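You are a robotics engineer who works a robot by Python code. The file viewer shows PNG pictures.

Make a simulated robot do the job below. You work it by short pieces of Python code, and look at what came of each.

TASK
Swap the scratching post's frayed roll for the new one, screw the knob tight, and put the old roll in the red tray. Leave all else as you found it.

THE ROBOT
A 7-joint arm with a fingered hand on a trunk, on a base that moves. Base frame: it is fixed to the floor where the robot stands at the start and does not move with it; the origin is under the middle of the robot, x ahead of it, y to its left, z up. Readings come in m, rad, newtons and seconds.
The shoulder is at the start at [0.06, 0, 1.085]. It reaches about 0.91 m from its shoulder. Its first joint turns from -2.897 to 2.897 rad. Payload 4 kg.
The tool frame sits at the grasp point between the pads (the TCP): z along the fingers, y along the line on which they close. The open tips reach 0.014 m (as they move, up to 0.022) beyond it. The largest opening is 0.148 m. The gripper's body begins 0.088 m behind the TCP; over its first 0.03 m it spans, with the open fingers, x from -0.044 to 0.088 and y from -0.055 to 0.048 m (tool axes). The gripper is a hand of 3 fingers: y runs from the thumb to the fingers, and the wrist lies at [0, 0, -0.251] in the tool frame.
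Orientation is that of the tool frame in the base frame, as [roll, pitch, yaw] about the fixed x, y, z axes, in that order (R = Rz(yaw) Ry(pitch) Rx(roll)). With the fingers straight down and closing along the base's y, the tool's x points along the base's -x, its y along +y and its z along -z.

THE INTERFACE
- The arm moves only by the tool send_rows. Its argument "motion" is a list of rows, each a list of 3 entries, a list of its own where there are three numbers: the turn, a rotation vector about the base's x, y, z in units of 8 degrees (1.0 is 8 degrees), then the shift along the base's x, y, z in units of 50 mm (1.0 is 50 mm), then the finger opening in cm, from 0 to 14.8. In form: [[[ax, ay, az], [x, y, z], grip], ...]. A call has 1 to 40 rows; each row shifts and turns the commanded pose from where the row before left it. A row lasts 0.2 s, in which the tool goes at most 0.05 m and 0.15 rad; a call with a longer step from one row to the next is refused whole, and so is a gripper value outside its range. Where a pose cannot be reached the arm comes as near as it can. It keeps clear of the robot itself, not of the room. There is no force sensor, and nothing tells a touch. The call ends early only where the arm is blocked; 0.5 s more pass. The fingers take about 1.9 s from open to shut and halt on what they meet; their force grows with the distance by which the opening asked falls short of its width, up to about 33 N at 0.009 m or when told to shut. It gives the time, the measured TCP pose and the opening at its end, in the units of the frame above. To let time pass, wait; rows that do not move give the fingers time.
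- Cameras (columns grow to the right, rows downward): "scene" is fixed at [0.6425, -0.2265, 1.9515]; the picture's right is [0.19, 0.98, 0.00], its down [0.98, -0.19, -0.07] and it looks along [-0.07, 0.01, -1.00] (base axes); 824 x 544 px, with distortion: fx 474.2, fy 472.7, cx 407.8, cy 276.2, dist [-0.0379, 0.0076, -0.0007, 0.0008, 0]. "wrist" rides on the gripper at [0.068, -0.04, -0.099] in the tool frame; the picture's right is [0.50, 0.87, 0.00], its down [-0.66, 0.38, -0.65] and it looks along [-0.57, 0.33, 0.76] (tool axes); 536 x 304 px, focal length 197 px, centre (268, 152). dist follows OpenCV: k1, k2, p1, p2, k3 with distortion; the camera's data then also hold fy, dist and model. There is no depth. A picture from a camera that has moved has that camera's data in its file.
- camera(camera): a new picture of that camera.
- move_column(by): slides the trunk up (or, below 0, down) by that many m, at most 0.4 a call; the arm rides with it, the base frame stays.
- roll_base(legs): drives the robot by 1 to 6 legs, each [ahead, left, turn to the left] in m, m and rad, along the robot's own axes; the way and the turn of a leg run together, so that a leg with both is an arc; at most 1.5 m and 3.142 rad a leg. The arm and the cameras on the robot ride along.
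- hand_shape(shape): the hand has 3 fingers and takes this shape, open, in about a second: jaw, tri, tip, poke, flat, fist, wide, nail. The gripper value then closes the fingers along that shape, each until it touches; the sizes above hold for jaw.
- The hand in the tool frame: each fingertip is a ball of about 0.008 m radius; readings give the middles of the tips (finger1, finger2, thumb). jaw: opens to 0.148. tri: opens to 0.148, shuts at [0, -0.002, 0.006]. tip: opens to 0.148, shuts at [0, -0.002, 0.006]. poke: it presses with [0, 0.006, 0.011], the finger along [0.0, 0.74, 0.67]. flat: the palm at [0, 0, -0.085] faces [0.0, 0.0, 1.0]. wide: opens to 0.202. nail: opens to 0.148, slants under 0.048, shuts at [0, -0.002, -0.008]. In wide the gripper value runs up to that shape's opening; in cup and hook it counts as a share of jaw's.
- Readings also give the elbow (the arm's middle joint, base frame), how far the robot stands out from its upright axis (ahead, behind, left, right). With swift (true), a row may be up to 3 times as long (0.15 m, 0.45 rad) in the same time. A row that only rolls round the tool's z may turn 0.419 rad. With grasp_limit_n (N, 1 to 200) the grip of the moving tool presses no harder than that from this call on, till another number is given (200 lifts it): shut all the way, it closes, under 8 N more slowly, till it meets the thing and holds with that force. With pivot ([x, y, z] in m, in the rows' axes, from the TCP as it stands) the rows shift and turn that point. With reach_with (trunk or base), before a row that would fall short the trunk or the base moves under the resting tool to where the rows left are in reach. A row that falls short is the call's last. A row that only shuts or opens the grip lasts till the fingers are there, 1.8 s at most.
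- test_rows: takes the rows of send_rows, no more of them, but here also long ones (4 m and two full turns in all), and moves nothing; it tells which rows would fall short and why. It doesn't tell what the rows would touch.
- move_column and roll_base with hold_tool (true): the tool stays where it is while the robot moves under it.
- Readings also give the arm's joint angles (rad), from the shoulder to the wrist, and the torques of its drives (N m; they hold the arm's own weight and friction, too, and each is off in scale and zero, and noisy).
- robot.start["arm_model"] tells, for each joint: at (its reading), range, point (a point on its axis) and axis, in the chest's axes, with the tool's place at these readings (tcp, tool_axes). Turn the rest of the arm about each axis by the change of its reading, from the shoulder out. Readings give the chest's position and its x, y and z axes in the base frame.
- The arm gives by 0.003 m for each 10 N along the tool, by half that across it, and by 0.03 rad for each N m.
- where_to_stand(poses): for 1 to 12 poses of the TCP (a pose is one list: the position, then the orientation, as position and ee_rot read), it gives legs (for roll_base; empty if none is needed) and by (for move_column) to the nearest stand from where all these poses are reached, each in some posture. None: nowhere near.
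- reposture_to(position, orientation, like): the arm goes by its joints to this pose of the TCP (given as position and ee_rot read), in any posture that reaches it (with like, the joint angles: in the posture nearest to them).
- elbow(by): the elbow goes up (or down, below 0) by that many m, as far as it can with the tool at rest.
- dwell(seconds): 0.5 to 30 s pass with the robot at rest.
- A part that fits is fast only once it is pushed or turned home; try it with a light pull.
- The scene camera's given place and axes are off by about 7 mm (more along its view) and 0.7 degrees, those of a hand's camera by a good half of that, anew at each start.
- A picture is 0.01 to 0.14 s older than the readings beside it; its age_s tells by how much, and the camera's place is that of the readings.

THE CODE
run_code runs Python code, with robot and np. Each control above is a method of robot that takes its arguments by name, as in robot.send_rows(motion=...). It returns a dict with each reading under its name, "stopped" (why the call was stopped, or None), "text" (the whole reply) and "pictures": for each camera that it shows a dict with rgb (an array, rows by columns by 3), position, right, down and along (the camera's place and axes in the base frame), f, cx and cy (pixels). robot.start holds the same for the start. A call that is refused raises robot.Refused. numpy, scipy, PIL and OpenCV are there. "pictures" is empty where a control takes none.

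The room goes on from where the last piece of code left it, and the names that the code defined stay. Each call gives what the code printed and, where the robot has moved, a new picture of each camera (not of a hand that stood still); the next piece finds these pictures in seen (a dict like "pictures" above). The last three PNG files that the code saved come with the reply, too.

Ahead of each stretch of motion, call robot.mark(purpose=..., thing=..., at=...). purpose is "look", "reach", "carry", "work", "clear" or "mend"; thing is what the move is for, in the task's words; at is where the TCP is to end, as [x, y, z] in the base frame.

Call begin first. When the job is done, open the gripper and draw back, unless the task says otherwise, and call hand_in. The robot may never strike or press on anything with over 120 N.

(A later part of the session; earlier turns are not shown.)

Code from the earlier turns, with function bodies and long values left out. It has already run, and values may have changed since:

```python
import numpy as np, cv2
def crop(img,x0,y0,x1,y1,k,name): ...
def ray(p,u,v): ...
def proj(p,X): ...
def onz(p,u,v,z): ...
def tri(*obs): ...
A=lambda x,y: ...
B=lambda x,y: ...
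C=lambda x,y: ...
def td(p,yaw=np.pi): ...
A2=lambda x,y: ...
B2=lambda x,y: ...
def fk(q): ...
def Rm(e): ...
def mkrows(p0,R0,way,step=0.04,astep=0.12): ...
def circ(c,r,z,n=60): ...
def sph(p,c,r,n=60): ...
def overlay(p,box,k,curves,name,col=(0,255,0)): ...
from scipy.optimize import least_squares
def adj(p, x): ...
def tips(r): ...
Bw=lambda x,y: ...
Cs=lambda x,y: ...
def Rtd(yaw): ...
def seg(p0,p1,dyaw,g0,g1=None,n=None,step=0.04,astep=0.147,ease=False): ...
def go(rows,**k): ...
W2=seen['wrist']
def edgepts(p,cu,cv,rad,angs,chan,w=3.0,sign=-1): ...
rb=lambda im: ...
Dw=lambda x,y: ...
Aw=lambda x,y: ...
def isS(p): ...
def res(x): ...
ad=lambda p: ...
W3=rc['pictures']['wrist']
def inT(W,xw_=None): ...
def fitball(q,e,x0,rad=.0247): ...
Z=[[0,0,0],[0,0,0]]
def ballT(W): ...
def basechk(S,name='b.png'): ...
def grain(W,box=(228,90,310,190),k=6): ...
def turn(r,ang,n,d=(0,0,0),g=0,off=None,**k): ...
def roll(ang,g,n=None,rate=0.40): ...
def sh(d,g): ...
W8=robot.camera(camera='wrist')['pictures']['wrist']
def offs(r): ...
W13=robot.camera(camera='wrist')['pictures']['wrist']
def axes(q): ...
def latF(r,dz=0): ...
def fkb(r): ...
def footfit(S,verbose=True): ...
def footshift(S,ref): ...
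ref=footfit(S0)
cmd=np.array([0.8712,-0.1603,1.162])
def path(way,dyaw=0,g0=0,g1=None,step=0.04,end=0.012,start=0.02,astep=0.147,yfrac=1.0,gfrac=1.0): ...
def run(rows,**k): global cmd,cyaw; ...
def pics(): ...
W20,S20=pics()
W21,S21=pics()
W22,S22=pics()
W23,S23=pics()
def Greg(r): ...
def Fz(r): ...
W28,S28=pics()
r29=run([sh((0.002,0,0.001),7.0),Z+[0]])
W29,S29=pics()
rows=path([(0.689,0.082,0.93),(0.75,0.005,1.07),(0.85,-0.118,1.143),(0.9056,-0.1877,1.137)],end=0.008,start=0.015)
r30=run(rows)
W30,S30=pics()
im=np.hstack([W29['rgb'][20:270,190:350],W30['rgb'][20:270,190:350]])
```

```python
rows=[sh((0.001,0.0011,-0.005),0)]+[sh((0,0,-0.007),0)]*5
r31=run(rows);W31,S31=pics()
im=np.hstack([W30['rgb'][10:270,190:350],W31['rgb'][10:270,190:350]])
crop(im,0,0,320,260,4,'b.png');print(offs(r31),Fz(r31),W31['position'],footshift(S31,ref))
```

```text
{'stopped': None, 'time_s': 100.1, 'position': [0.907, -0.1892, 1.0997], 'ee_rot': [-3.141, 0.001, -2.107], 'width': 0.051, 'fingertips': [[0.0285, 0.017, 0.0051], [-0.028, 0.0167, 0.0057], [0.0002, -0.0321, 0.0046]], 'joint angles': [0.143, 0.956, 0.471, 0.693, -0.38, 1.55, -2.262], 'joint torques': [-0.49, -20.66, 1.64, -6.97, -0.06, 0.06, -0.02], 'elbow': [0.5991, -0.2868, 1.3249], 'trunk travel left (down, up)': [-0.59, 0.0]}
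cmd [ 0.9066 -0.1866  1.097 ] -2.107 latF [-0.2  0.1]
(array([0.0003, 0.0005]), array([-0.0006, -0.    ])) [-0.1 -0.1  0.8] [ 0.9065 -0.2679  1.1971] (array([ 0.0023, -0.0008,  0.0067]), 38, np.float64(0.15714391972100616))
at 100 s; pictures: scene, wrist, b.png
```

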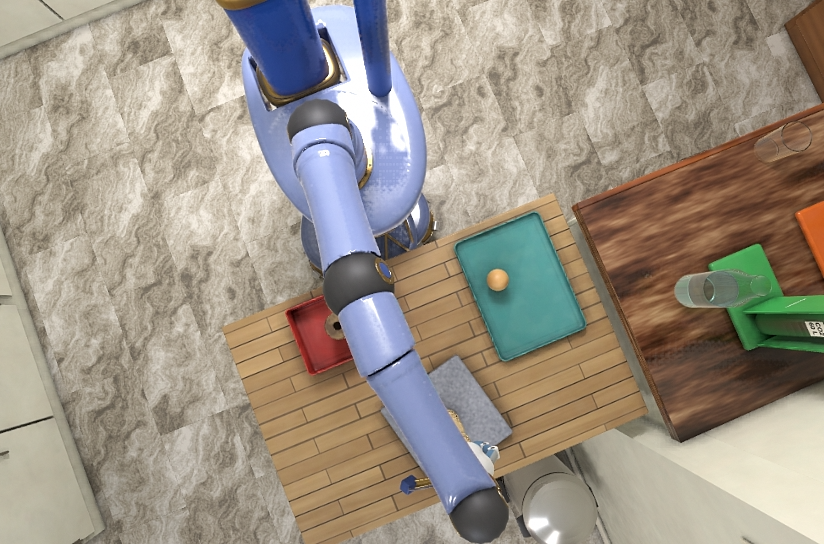

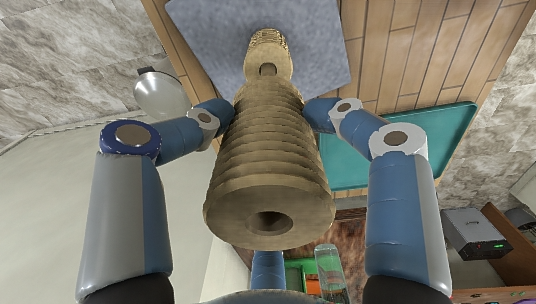

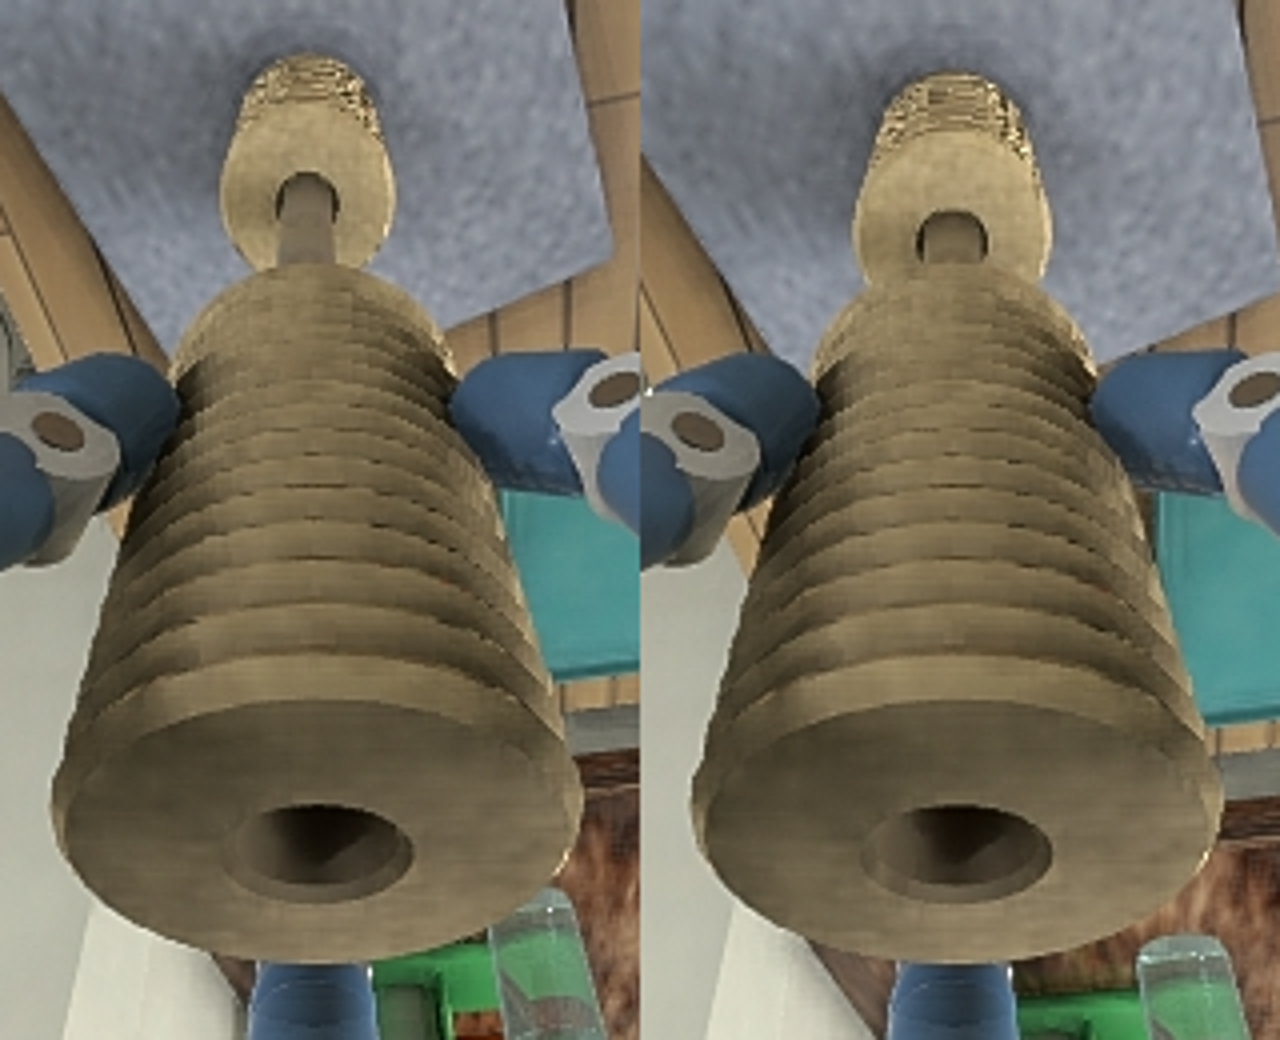

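```python
rows=path([(0.9062,-0.1866,1.006)],step=0.018,start=0.01,end=0.004)+[Z+[0]]
r32=run(rows);W32,S32=pics()
im=np.hstack([W22['rgb'][10:280,190:350],W32['rgb'][10:280,190:350]])
crop(im,0,0,320,270,4,'b.png');print(offs(r32),Fz(r32),W32['position'],footshift(S32,ref))
```

```text
{'stopped': None, 'time_s': 101.8, 'position': [0.9058, -0.1876, 1.0088], 'ee_rot': [3.141, 0.0, -2.111], 'width': 0.051, 'fingertips': [[0.0282, 0.0157, 0.0045], [-0.028, 0.0167, 0.0057], [0.0002, -0.0321, 0.0046]], 'joint angles': [0.178, 0.991, 0.456, 0.916, -0.391, 1.304, -2.222], 'joint torques': [-2.25, -19.86, 3.55, -5.17, 1.22, -0.09, 0.04], 'elbow': [0.601, -0.2939, 1.3143], 'trunk travel left (down, up)': [-0.59, 0.0]}
cmd [ 0.9062 -0.1866  1.006 ] -2.107 latF [-1.4  4.3]
(array([-0.0002,  0.0002]), array([-0.0001,  0.0003])) [-1.4  4.3 -1.7] [ 0.9057 -0.2673  1.1062] (array([ 0.0021, -0.0007,  0.0048]), 56, np.float64(0.2208852175570018))
at 102 s; pictures: scene, wrist, b.png
```

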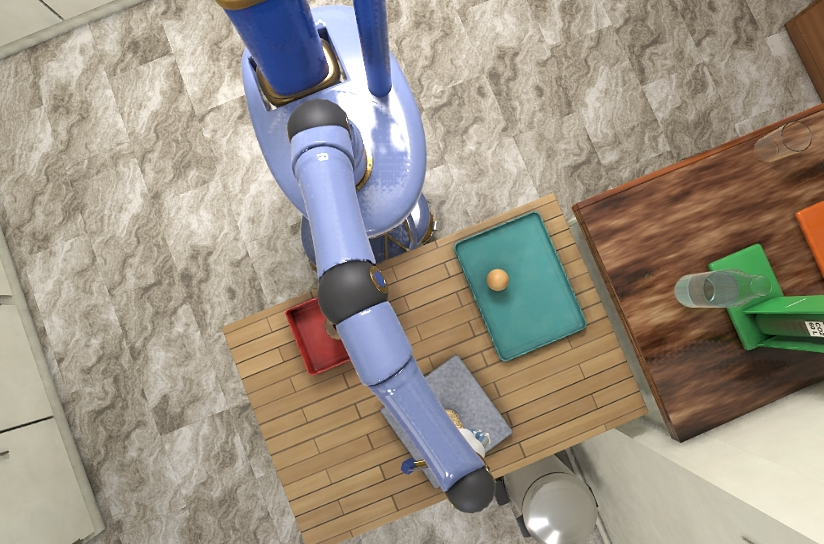

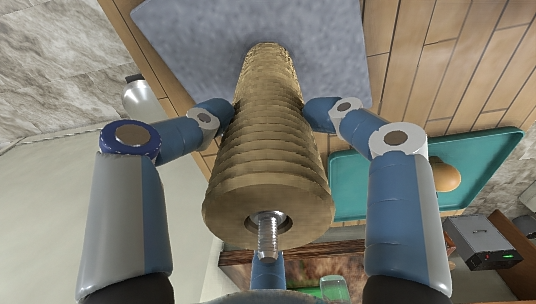

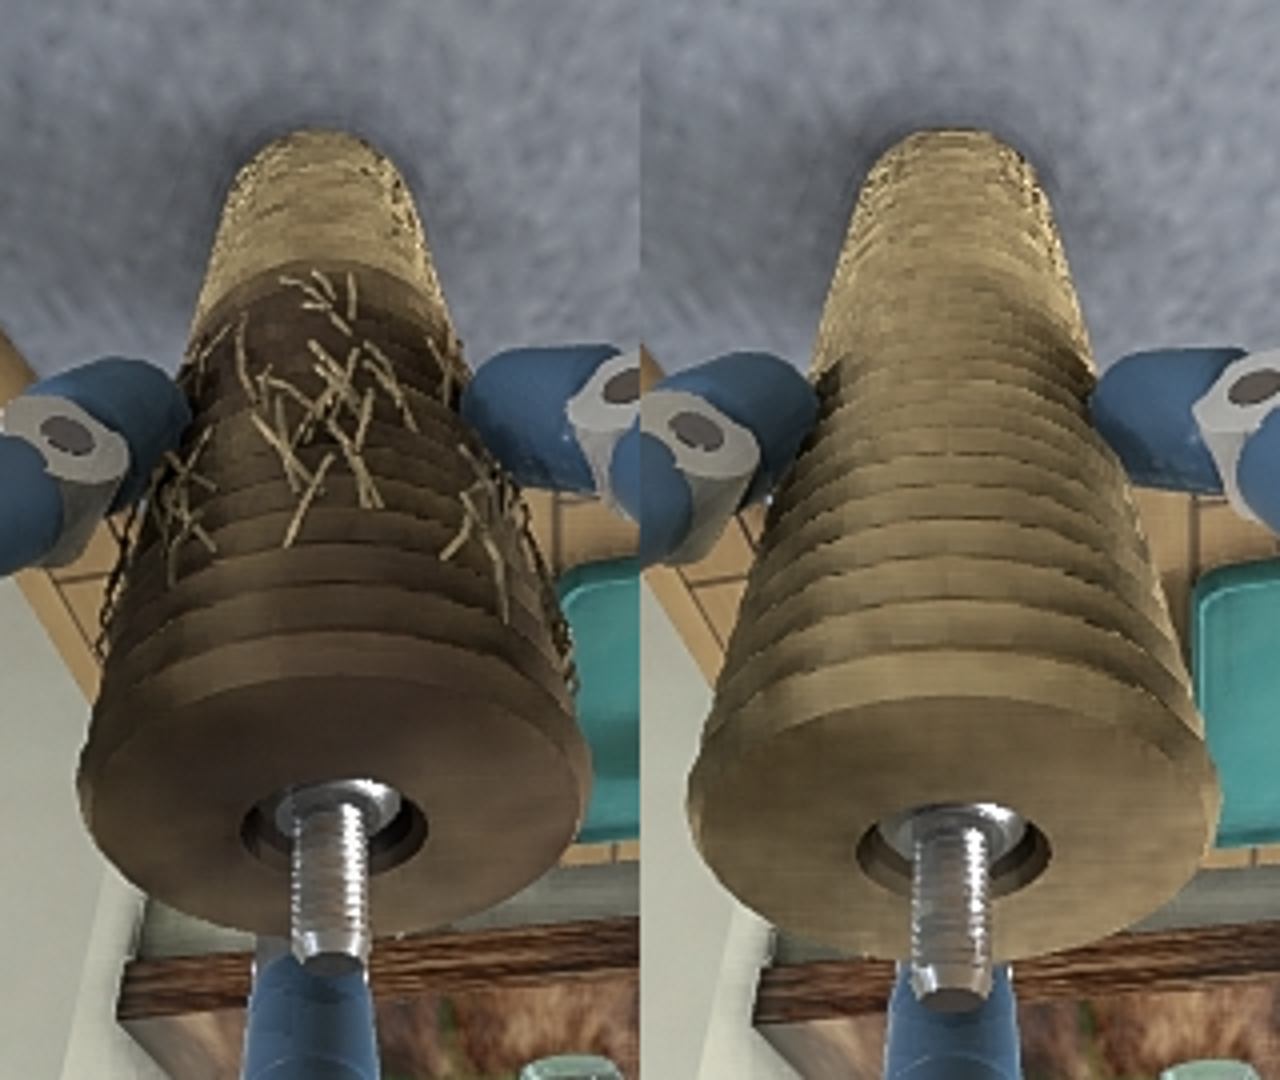

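```python
robot.mark(purpose='clear',thing='new roll',at=[0.906,-0.1875,1.11])
r33=run([sh((0,-0.001,0),0),Z+[8.4]]+path([(0.9062,-0.1866,1.108)],g0=8.4,start=0.015,end=0.025))
W33,S33=pics();c33=cmd.copy()
kn=np.array([0.6127,-0.0096])
robot.mark(purpose='reach',thing='knob',at=[*kn,0.884])
rows=path([(0.86,-0.16,1.118),(0.70,-0.06,1.04),(*kn,0.937)],dyaw=0.65,g0=8.4,g1=8.0,step=0.048,end=0.018)
r34=run(rows);W34,S34=pics()
im=np.hstack([W21['rgb'][20:160,205:335],W33['rgb'][20:160,205:335]]);crop(im,0,0,260,140,5,'a.png')
im=np.hstack([W2['rgb'][20:160,205:335],W34['rgb'][20:160,205:335]]);crop(im,0,0,260,140,5,'b.png')
crop(S34['rgb'],420,395,490,475,12,'c.png');print(footshift(S34,ref))
```

```text
{'stopped': None, 'time_s': 104.4, 'position': [0.9082, -0.188, 1.1065], 'ee_rot': [-3.141, 0.001, -2.108], 'width': 0.0836, 'fingertips': [[0.0427, 0.0248, 0.006], [-0.0426, 0.0251, 0.0057], [0.0007, -0.0494, 0.0059]], 'joint angles': [0.131, 0.969, 0.463, 0.641, -0.375, 1.583, -2.274], 'joint torques': [-0.75, -20.26, 1.45, -6.67, -0.11, 0.12, 0.01], 'elbow': [0.5967, -0.2814, 1.3196], 'trunk travel left (down, up)': [-0.59, 0.0]}
cmd [ 0.9062 -0.1876  1.108 ] -2.107 latF [-0.4  0. ]
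{'stopped': None, 'time_s': 106.9, 'position': [0.613, -0.0096, 0.9386], 'ee_rot': [3.139, -0.001, -1.461], 'width': 0.0797, 'fingertips': [[0.0424, 0.0242, 0.0057], [-0.0409, 0.0239, 0.0066], [-0.0003, -0.0483, 0.0056]], 'joint angles': [-0.115, 0.634, 0.6, 1.93, -0.52, 0.737, -2.04], 'joint torques': [0.26, -14.51, 2.72, -4.52, 0.06, -0.05, 0.05], 'elbow': [0.5118, -0.228, 1.4074], 'trunk travel left (down, up)': [-0.59, 0.0]}
cmd [ 0.6127 -0.0096  0.937 ] -1.457 latF [0.  0.1]
(array([ 0.0022, -0.0011,  0.0055]), 86, np.float64(0.4178988372218979))
at 107 s; pictures: scene, wrist, a.png, b.png, c.png
```

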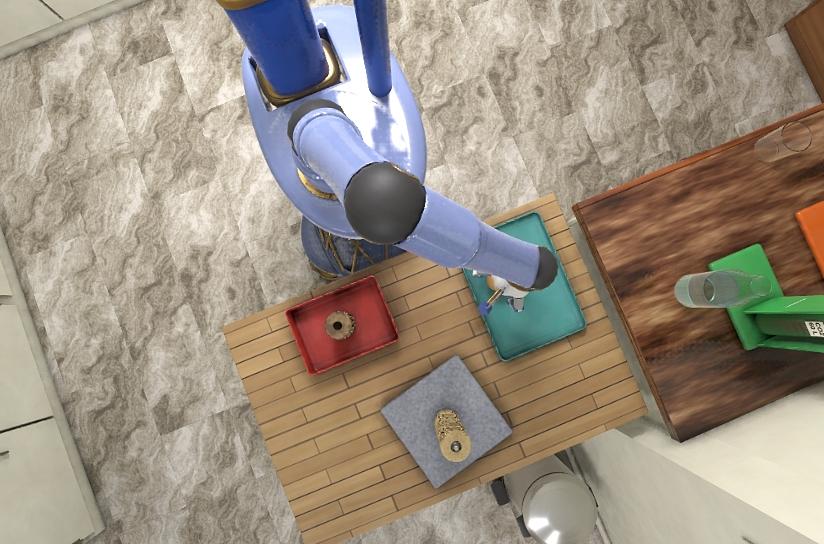

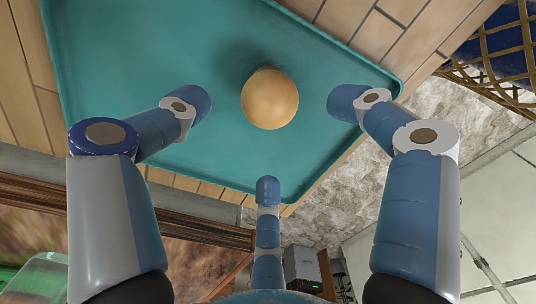

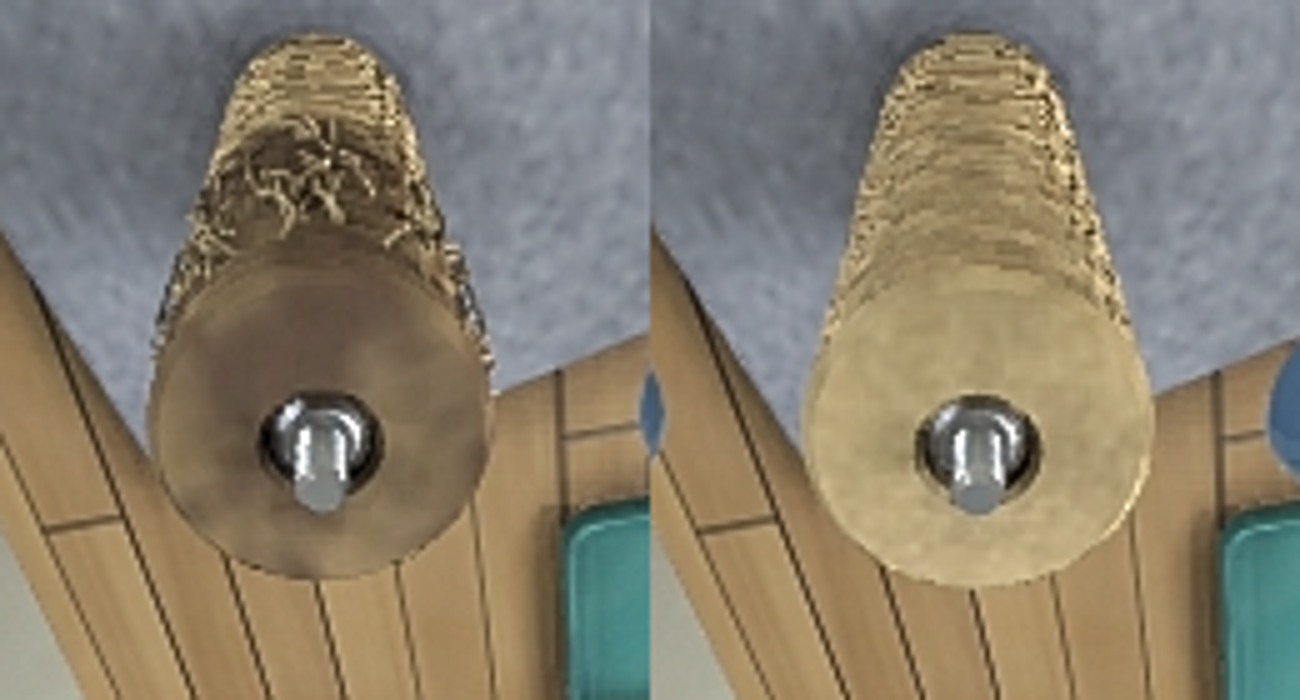

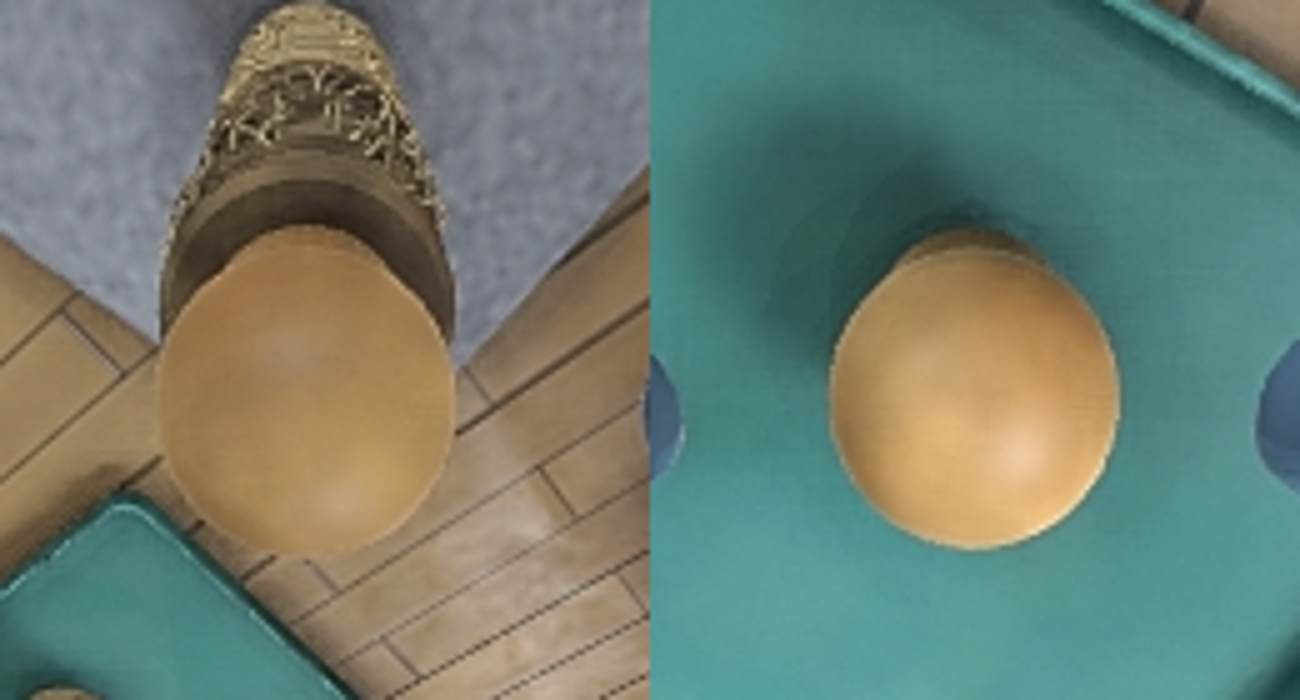

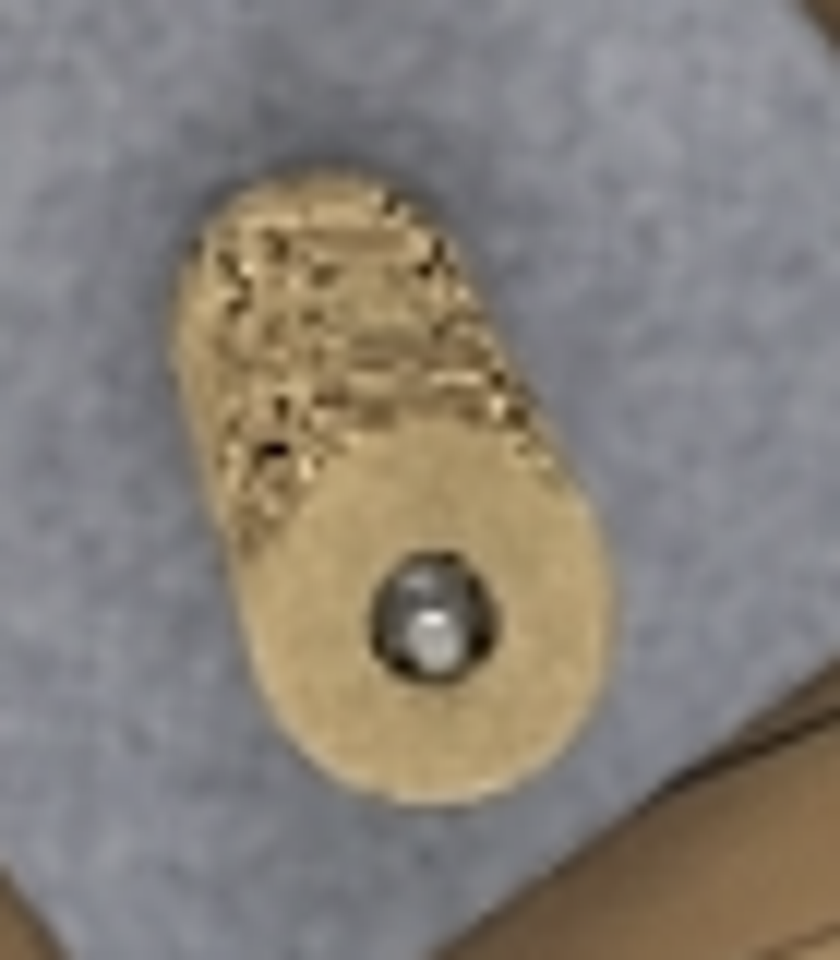

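```python
rows=path([(0.6115,-0.0105,0.8825)],g0=8.0,g1=6.4,end=0.01)
r35=run(rows);W35,S35=pics()
def ballpx(W,cu=268.5,cv=141,rad=38.3,angs=np.r_[-20:200:8]):
    for it in range(3):
        e=edgepts(W,cu,cv,rad,np.radians(angs),rb,4 if it==0 else 2)
        f=least_squares(lambda z:np.hypot(e[:,0]-z[0],e[:,1]-z[1])-z[2],[cu,cv,rad],loss='cauchy',f_scale=.2);cu,cv,rad=f.x
    D=0.128*38.4/rad;t=np.radians(40.8)+np.arctan((cv-152)/197)
    return np.round([cu,cv,rad],2),'right %.4f away %.4f down %.4f'%((cu-268)/197*D,D*np.sin(t)-0.0773,D*np.cos(t))
for W in(W3,W8,W20,W35):print(ballpx(W))
crop(W35['rgb'],190,20,345,215,5,'a.png')
```

```text
{'stopped': None, 'time_s': 107.9, 'position': [0.6128, -0.0135, 0.8837], 'ee_rot': [3.139, -0.001, -1.462], 'width': 0.0626, 'fingertips': [[0.0323, 0.0195, 0.0052], [-0.0324, 0.0188, 0.0052], [0.0004, -0.0384, 0.0061]], 'joint angles': [-0.173, 0.744, 0.513, 1.944, -0.611, 0.614, -1.972], 'joint torques': [-0.49, -15.37, 2.13, -3.9, -0.11, -0.03, 0.05], 'elbow': [0.532, -0.2103, 1.383], 'trunk travel left (down, up)': [-0.59, 0.0]}
cmd [ 0.6115 -0.0105  0.8825] -1.457 latF [0.1 0.2]
(array([267.48, 145.67,  38.87]), 'right -0.0003 away 0.0022 down 0.0983')
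(array([268.68, 140.62,  38.21]), 'right 0.0004 away 0.0010 down 0.1021')
(array([272.51, 143.9 ,  38.57]), 'right 0.0029 away 0.0019 down 0.0998')
(array([264.86, 138.7 ,  38.96]), 'right -0.0020 away -0.0015 down 0.1009')
at 108 s; pictures: scene, wrist, a.png
```

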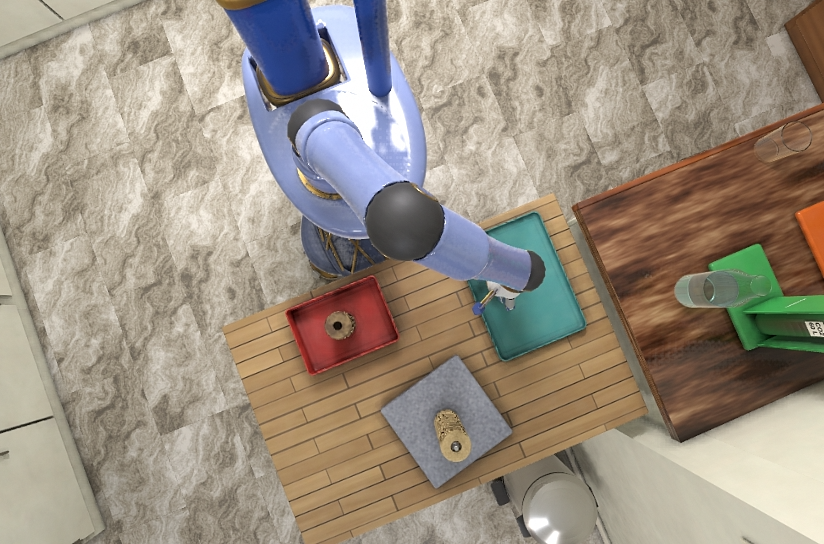

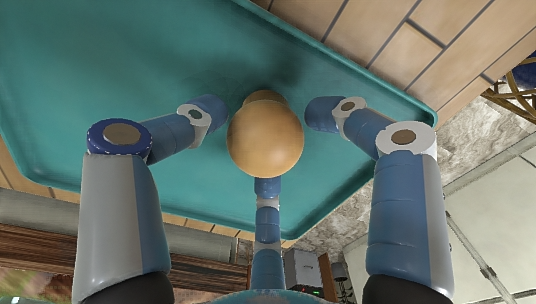

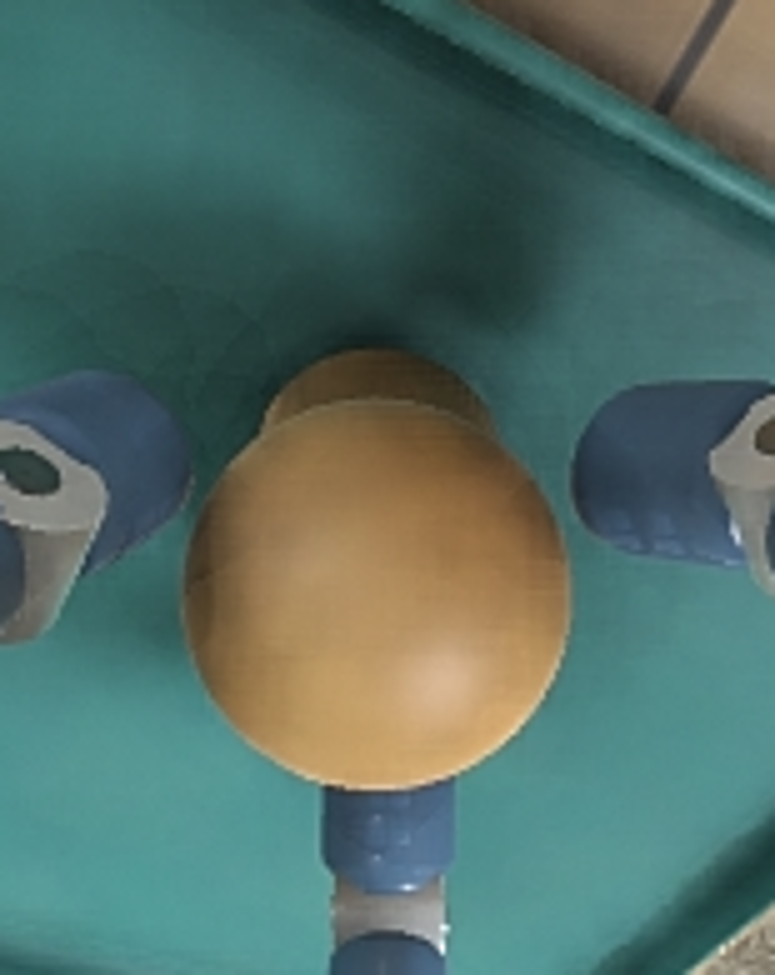

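```python
r36=run([sh((0.0022,0,0),6.0),Z+[6.0],Z+[0]]);W36,S36=pics()
print(offs(r36),Fz(r36),ballpx(W36,angs=np.r_[0:181:8]))
im=np.hstack([W8['rgb'][60:200,200:340],W36['rgb'][60:200,200:340]]);crop(im,0,0,280,140,5,'a.png')
```

```text
{'stopped': None, 'time_s': 109.4, 'position': [0.6132, -0.0133, 0.8827], 'ee_rot': [3.139, -0.001, -1.462], 'width': 0.0421, 'fingertips': [[0.0253, 0.0138, 0.0047], [-0.0247, 0.0135, 0.0049], [-0.0001, -0.027, 0.0052]], 'joint angles': [-0.175, 0.745, 0.513, 1.939, -0.613, 0.616, -1.972], 'joint torques': [-0.49, -15.1, 2.58, -3.95, -0.05, 0.01, 0.05], 'elbow': [0.5306, -0.2086, 1.3801], 'trunk travel left (down, up)': [-0.59, 0.0]}
cmd [ 0.6137 -0.0105  0.8825] -1.457 latF [-0.2  0.1]
(array([0.0004, 0.001 ]), array([-0.0009, -0.0005])) [-0.1  0.1 -0.2] (array([268.38, 140.65,  38.86]), 'right 0.0002 away -0.0003 down 0.1003')
at 109 s; pictures: scene, wrist, a.png
```

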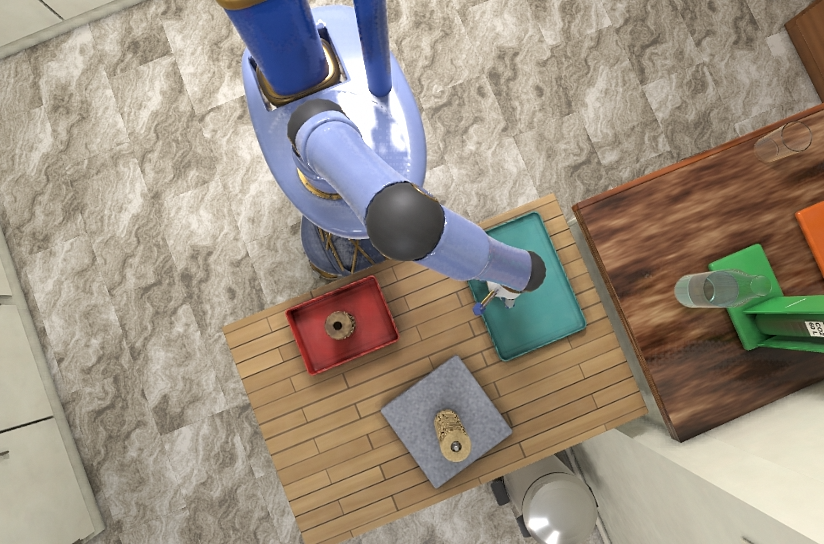

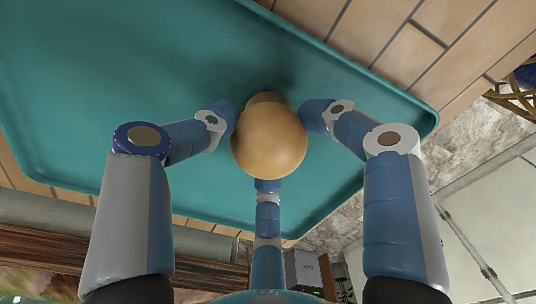

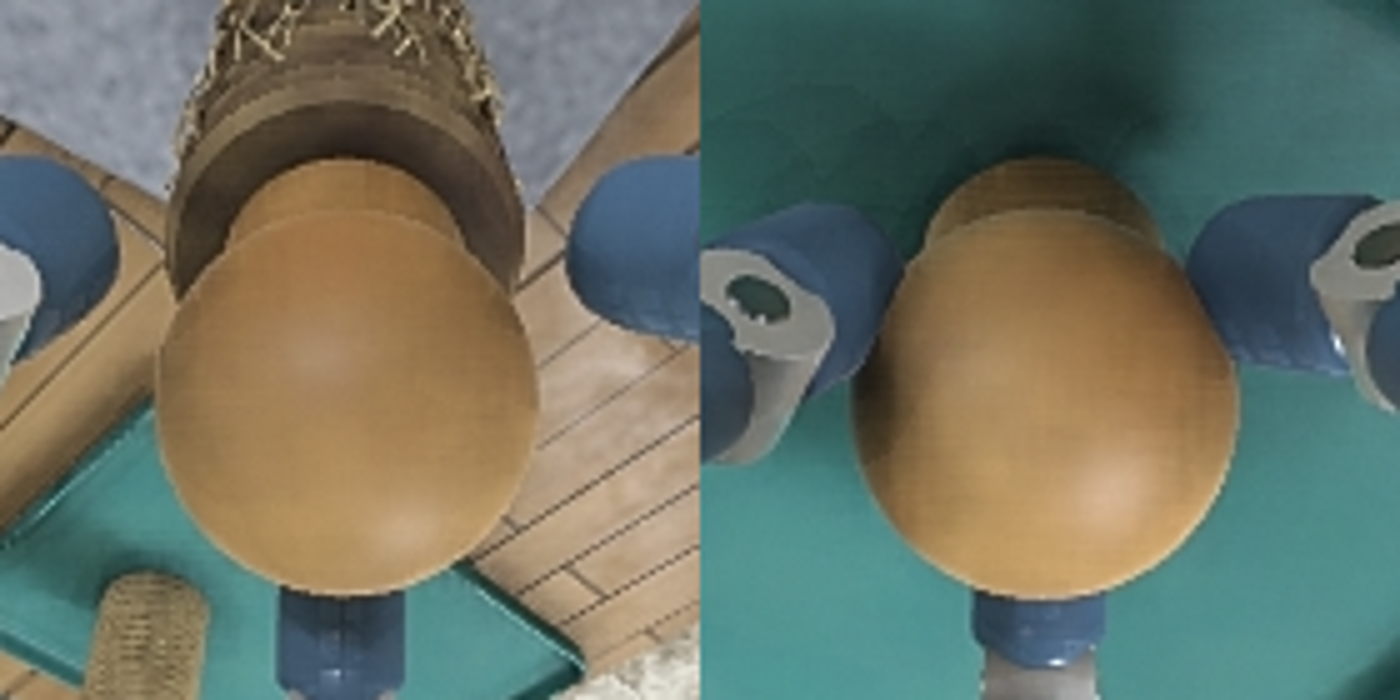

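```python
robot.mark(purpose='carry',thing='knob',at=[0.9063,-0.1877,1.107])
rows=path([(0.616,-0.012,0.92),(0.70,-0.062,1.06),(0.84,-0.147,1.138),(0.9065,-0.1877,1.130)],end=0.006,start=0.015)+[Z+[0]]
print(len(rows),robot.test_rows(motion=rows)['text'])
r37=run(rows);W37,S37=pics()
print(offs(r37),Fz(r37),W37['position'],ballpx(W37,angs=np.r_[20:161:8]))
im=np.hstack([W13['rgb'][15:195,200:340],W37['rgb'][15:195,200:340]]);crop(im,0,0,280,180,5,'a.png')
crop(W37['rgb'],225,50,315,120,12,'b.png')
```

```text
16 every row is in reach
fingertips at the last pose, as now bent (base frame): [[0.895, -0.215, 1.126], [0.89, -0.165, 1.126], [0.933, -0.185, 1.126]]
{'stopped': None, 'time_s': 112.8, 'position': [0.907, -0.1903, 1.132], 'ee_rot': [3.137, 0.001, -1.462], 'width': 0.0421, 'fingertips': [[0.0253, 0.0138, 0.0047], [-0.0244, 0.016, 0.0055], [0.0, -0.0256, 0.0045]], 'joint angles': [0.131, 1.012, 0.599, 0.492, -0.501, 1.709, -2.918], 'joint torques': [-0.72, -21.37, 1.19, -5.5, -0.11, -0.06, 0.06], 'elbow': [0.6055, -0.2768, 1.3047], 'trunk travel left (down, up)': [-0.59, 0.0]}
cmd [ 0.9065 -0.1877  1.13  ] -1.457 latF [0.3 0.2]
(array([-0.0002,  0.0022]), array([-0.0023, -0.0001])) [ 0.2  0.  -0.2] [ 0.9554 -0.254   1.2303] (array([269.61, 142.65,  38.97]), 'right 0.0010 away 0.0005 down 0.0993')
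at 113 s; pictures: scene, wrist, a.png, b.png
```

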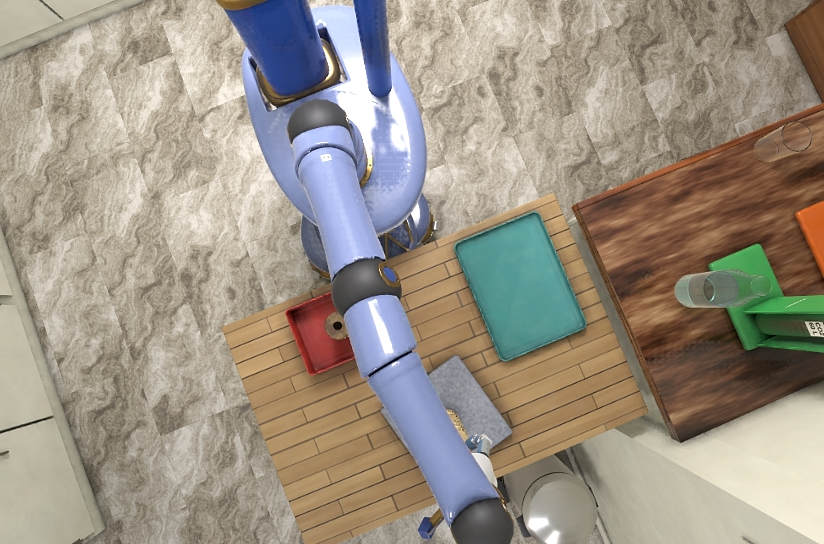

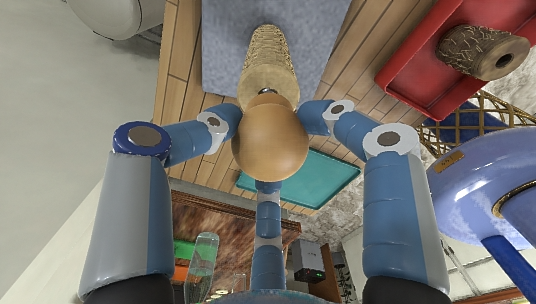

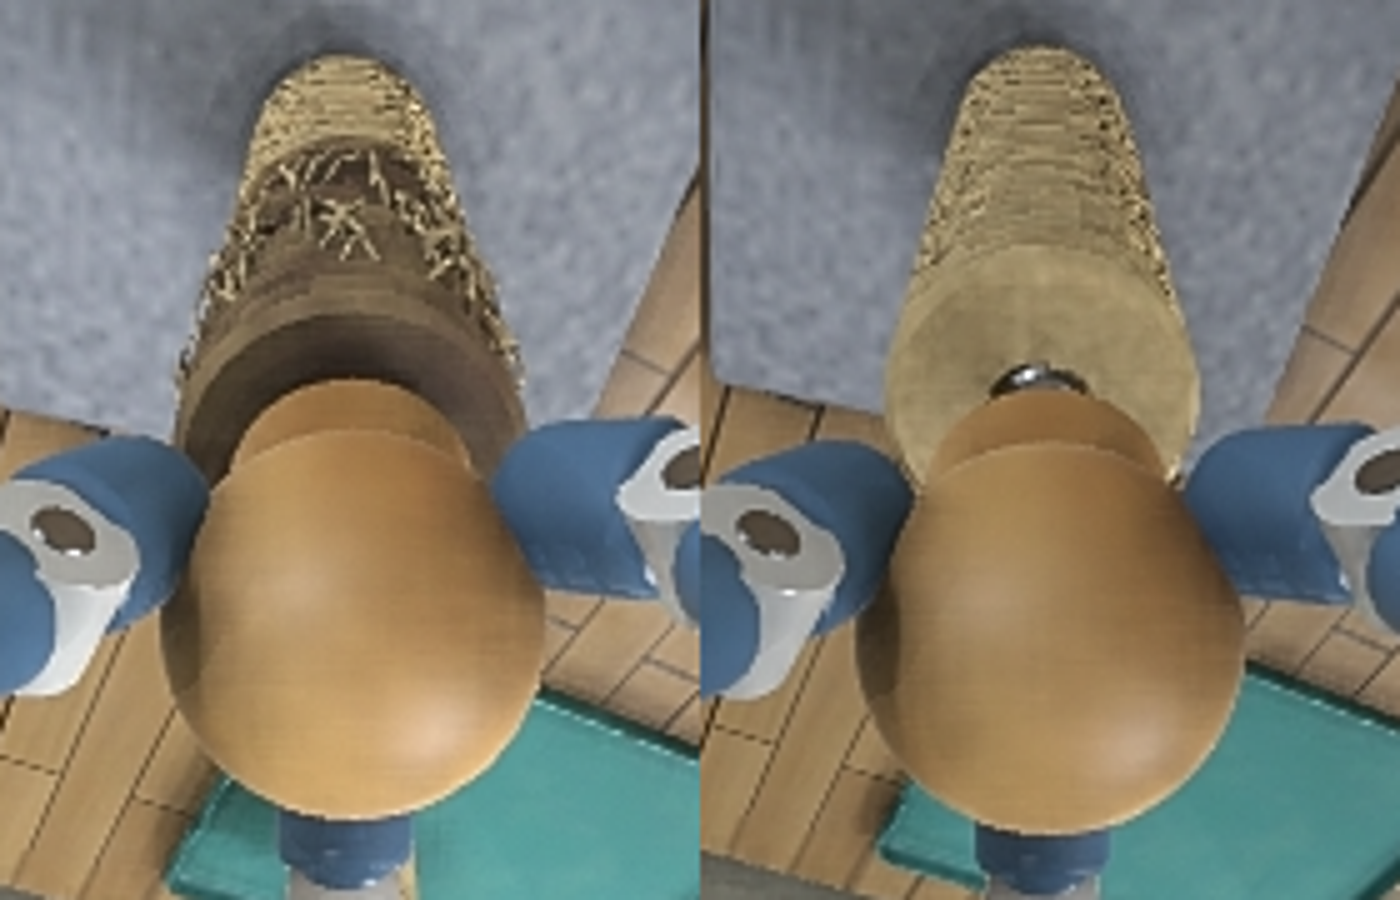

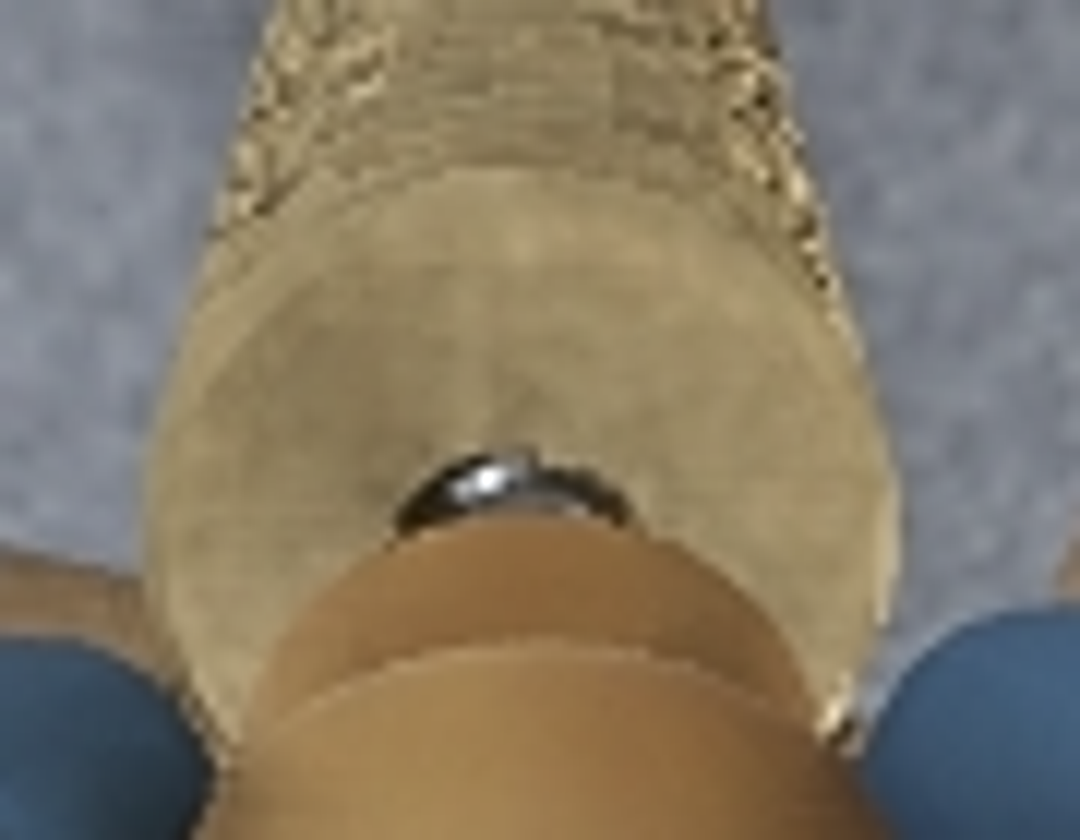

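```python
r38=run([sh((0,0.0019,-0.003),0),sh((0,0,-0.004),0),sh((0,0,-0.004),0),sh((0,0,-0.003),0),Z+[0]]);W38,S38=pics()
print(offs(r38),Fz(r38),W38['position'],ballpx(W38,angs=np.r_[20:161:8]))
im=np.hstack([W37['rgb'][15:195,200:340],W38['rgb'][15:195,200:340]]);crop(im,0,0,280,180,5,'a.png')
```

```text
{'stopped': None, 'time_s': 114.0, 'position': [0.9081, -0.1869, 1.1189], 'ee_rot': [3.139, 0.001, -1.462], 'width': 0.0421, 'fingertips': [[0.0242, 0.0149, 0.005], [-0.0255, 0.015, 0.0052], [0.0, -0.0256, 0.0045]], 'joint angles': [0.15, 0.998, 0.6, 0.576, -0.494, 1.649, -2.896], 'joint torques': [-0.21, -21.14, 2.05, -5.86, -0.1, -0.03, 0.02], 'elbow': [0.6011, -0.2782, 1.312], 'trunk travel left (down, up)': [-0.59, 0.0]}
cmd [ 0.9065 -0.1858  1.116 ] -1.457 latF [ 0.2 -0.1]
(array([-0.0007,  0.0023]), array([-0.0023,  0.0004])) [ 0.1 -0.   0.1] [ 0.9558 -0.2506  1.2155] (array([269.79, 142.83,  38.96]), 'right 0.0011 away 0.0006 down 0.0992')
at 114 s; pictures: scene, wrist, a.png
```

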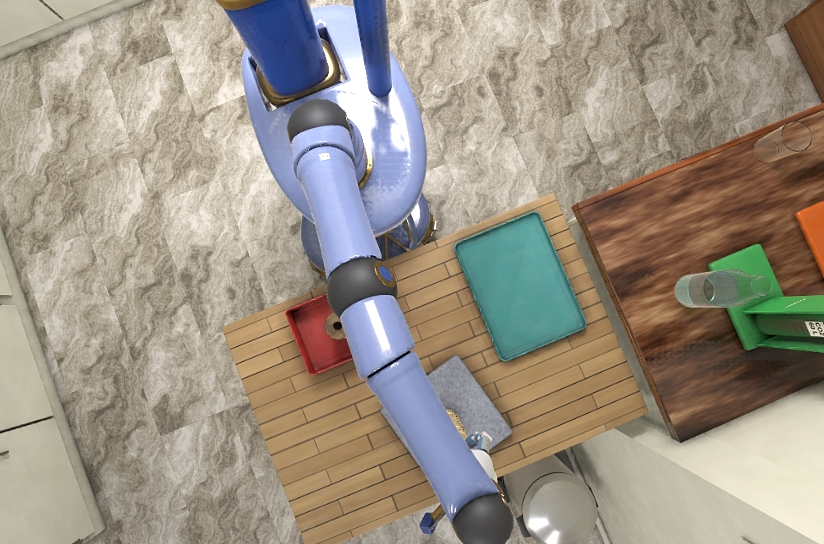

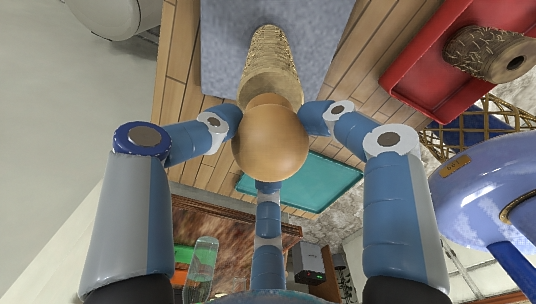

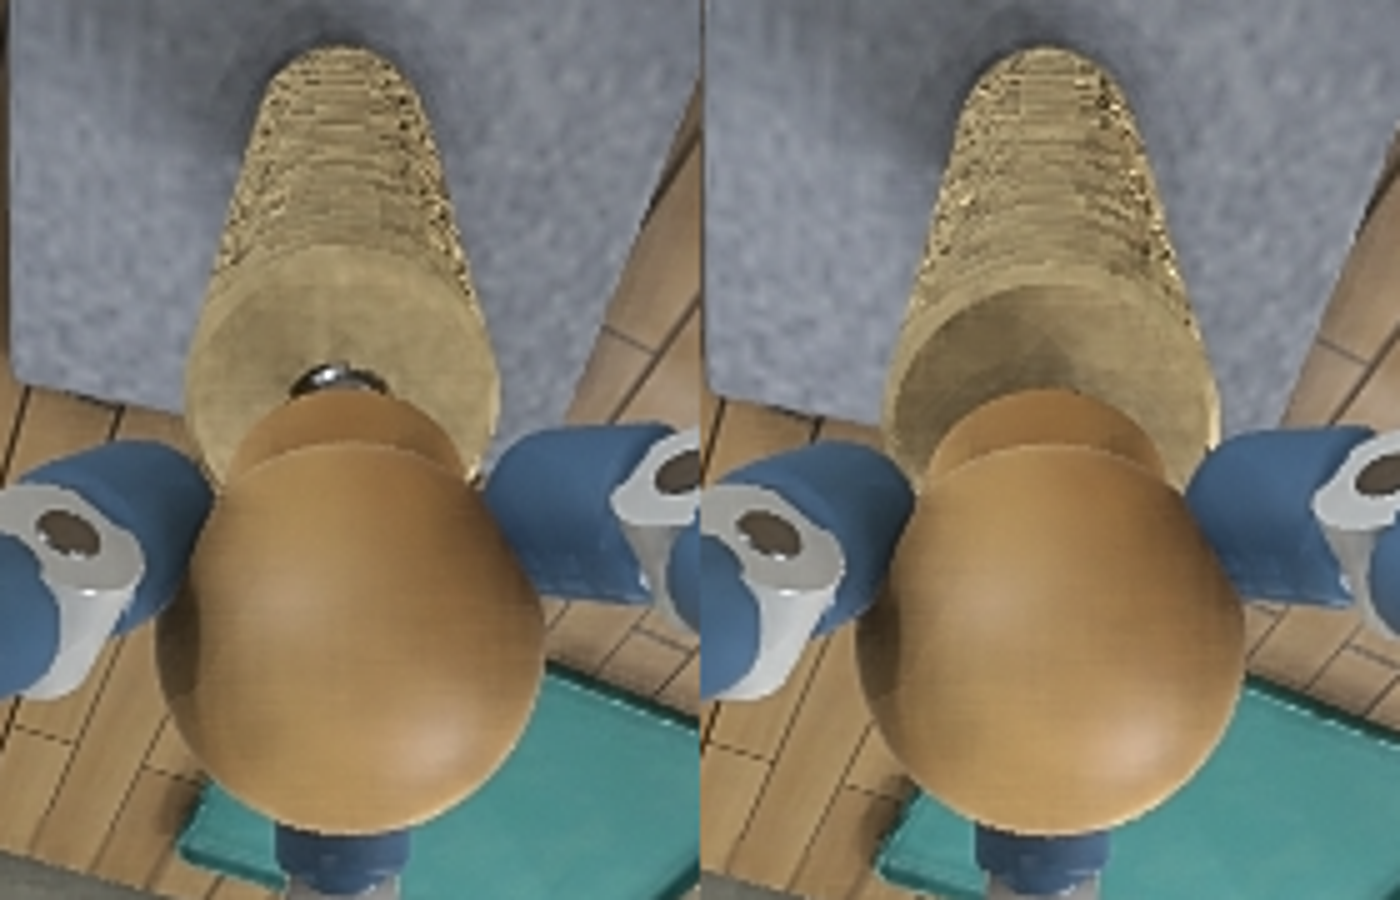

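```python
r39=run([sh((0,-0.001,-0.002),0),sh((0,0,-0.003),0),sh((0,0,-0.002),0),Z+[0]]);W39,S39=pics()
print(offs(r39),Fz(r39),W39['position'],ballpx(W39,angs=np.r_[20:161:8]))
im=np.hstack([W13['rgb'][15:195,200:340],W39['rgb'][15:195,200:340]]);crop(im,0,0,280,180,5,'a.png')
```

```text
{'stopped': None, 'time_s': 115.1, 'position': [0.907, -0.1874, 1.1115], 'ee_rot': [3.139, -0.001, -1.462], 'width': 0.0421, 'fingertips': [[0.0248, 0.0153, 0.0046], [-0.0237, 0.0152, 0.0051], [0.0, -0.0256, 0.0045]], 'joint angles': [0.166, 0.986, 0.602, 0.628, -0.49, 1.614, -2.885], 'joint torques': [-0.54, -20.58, 2.22, -5.71, 0.3, -0.03, 0.06], 'elbow': [0.6023, -0.2873, 1.3157], 'trunk travel left (down, up)': [-0.59, 0.0]}
cmd [ 0.9065 -0.1868  1.109 ] -1.457 latF [-0.3  1. ]
(array([0.0006, 0.002 ]), array([-0.0019, -0.0008])) [-0.3  1.1 -0.5] [ 0.9552 -0.2514  1.2095] (array([270.05, 142.91,  38.85]), 'right 0.0013 away 0.0009 down 0.0995')
at 115 s; pictures: scene, wrist, a.png
```

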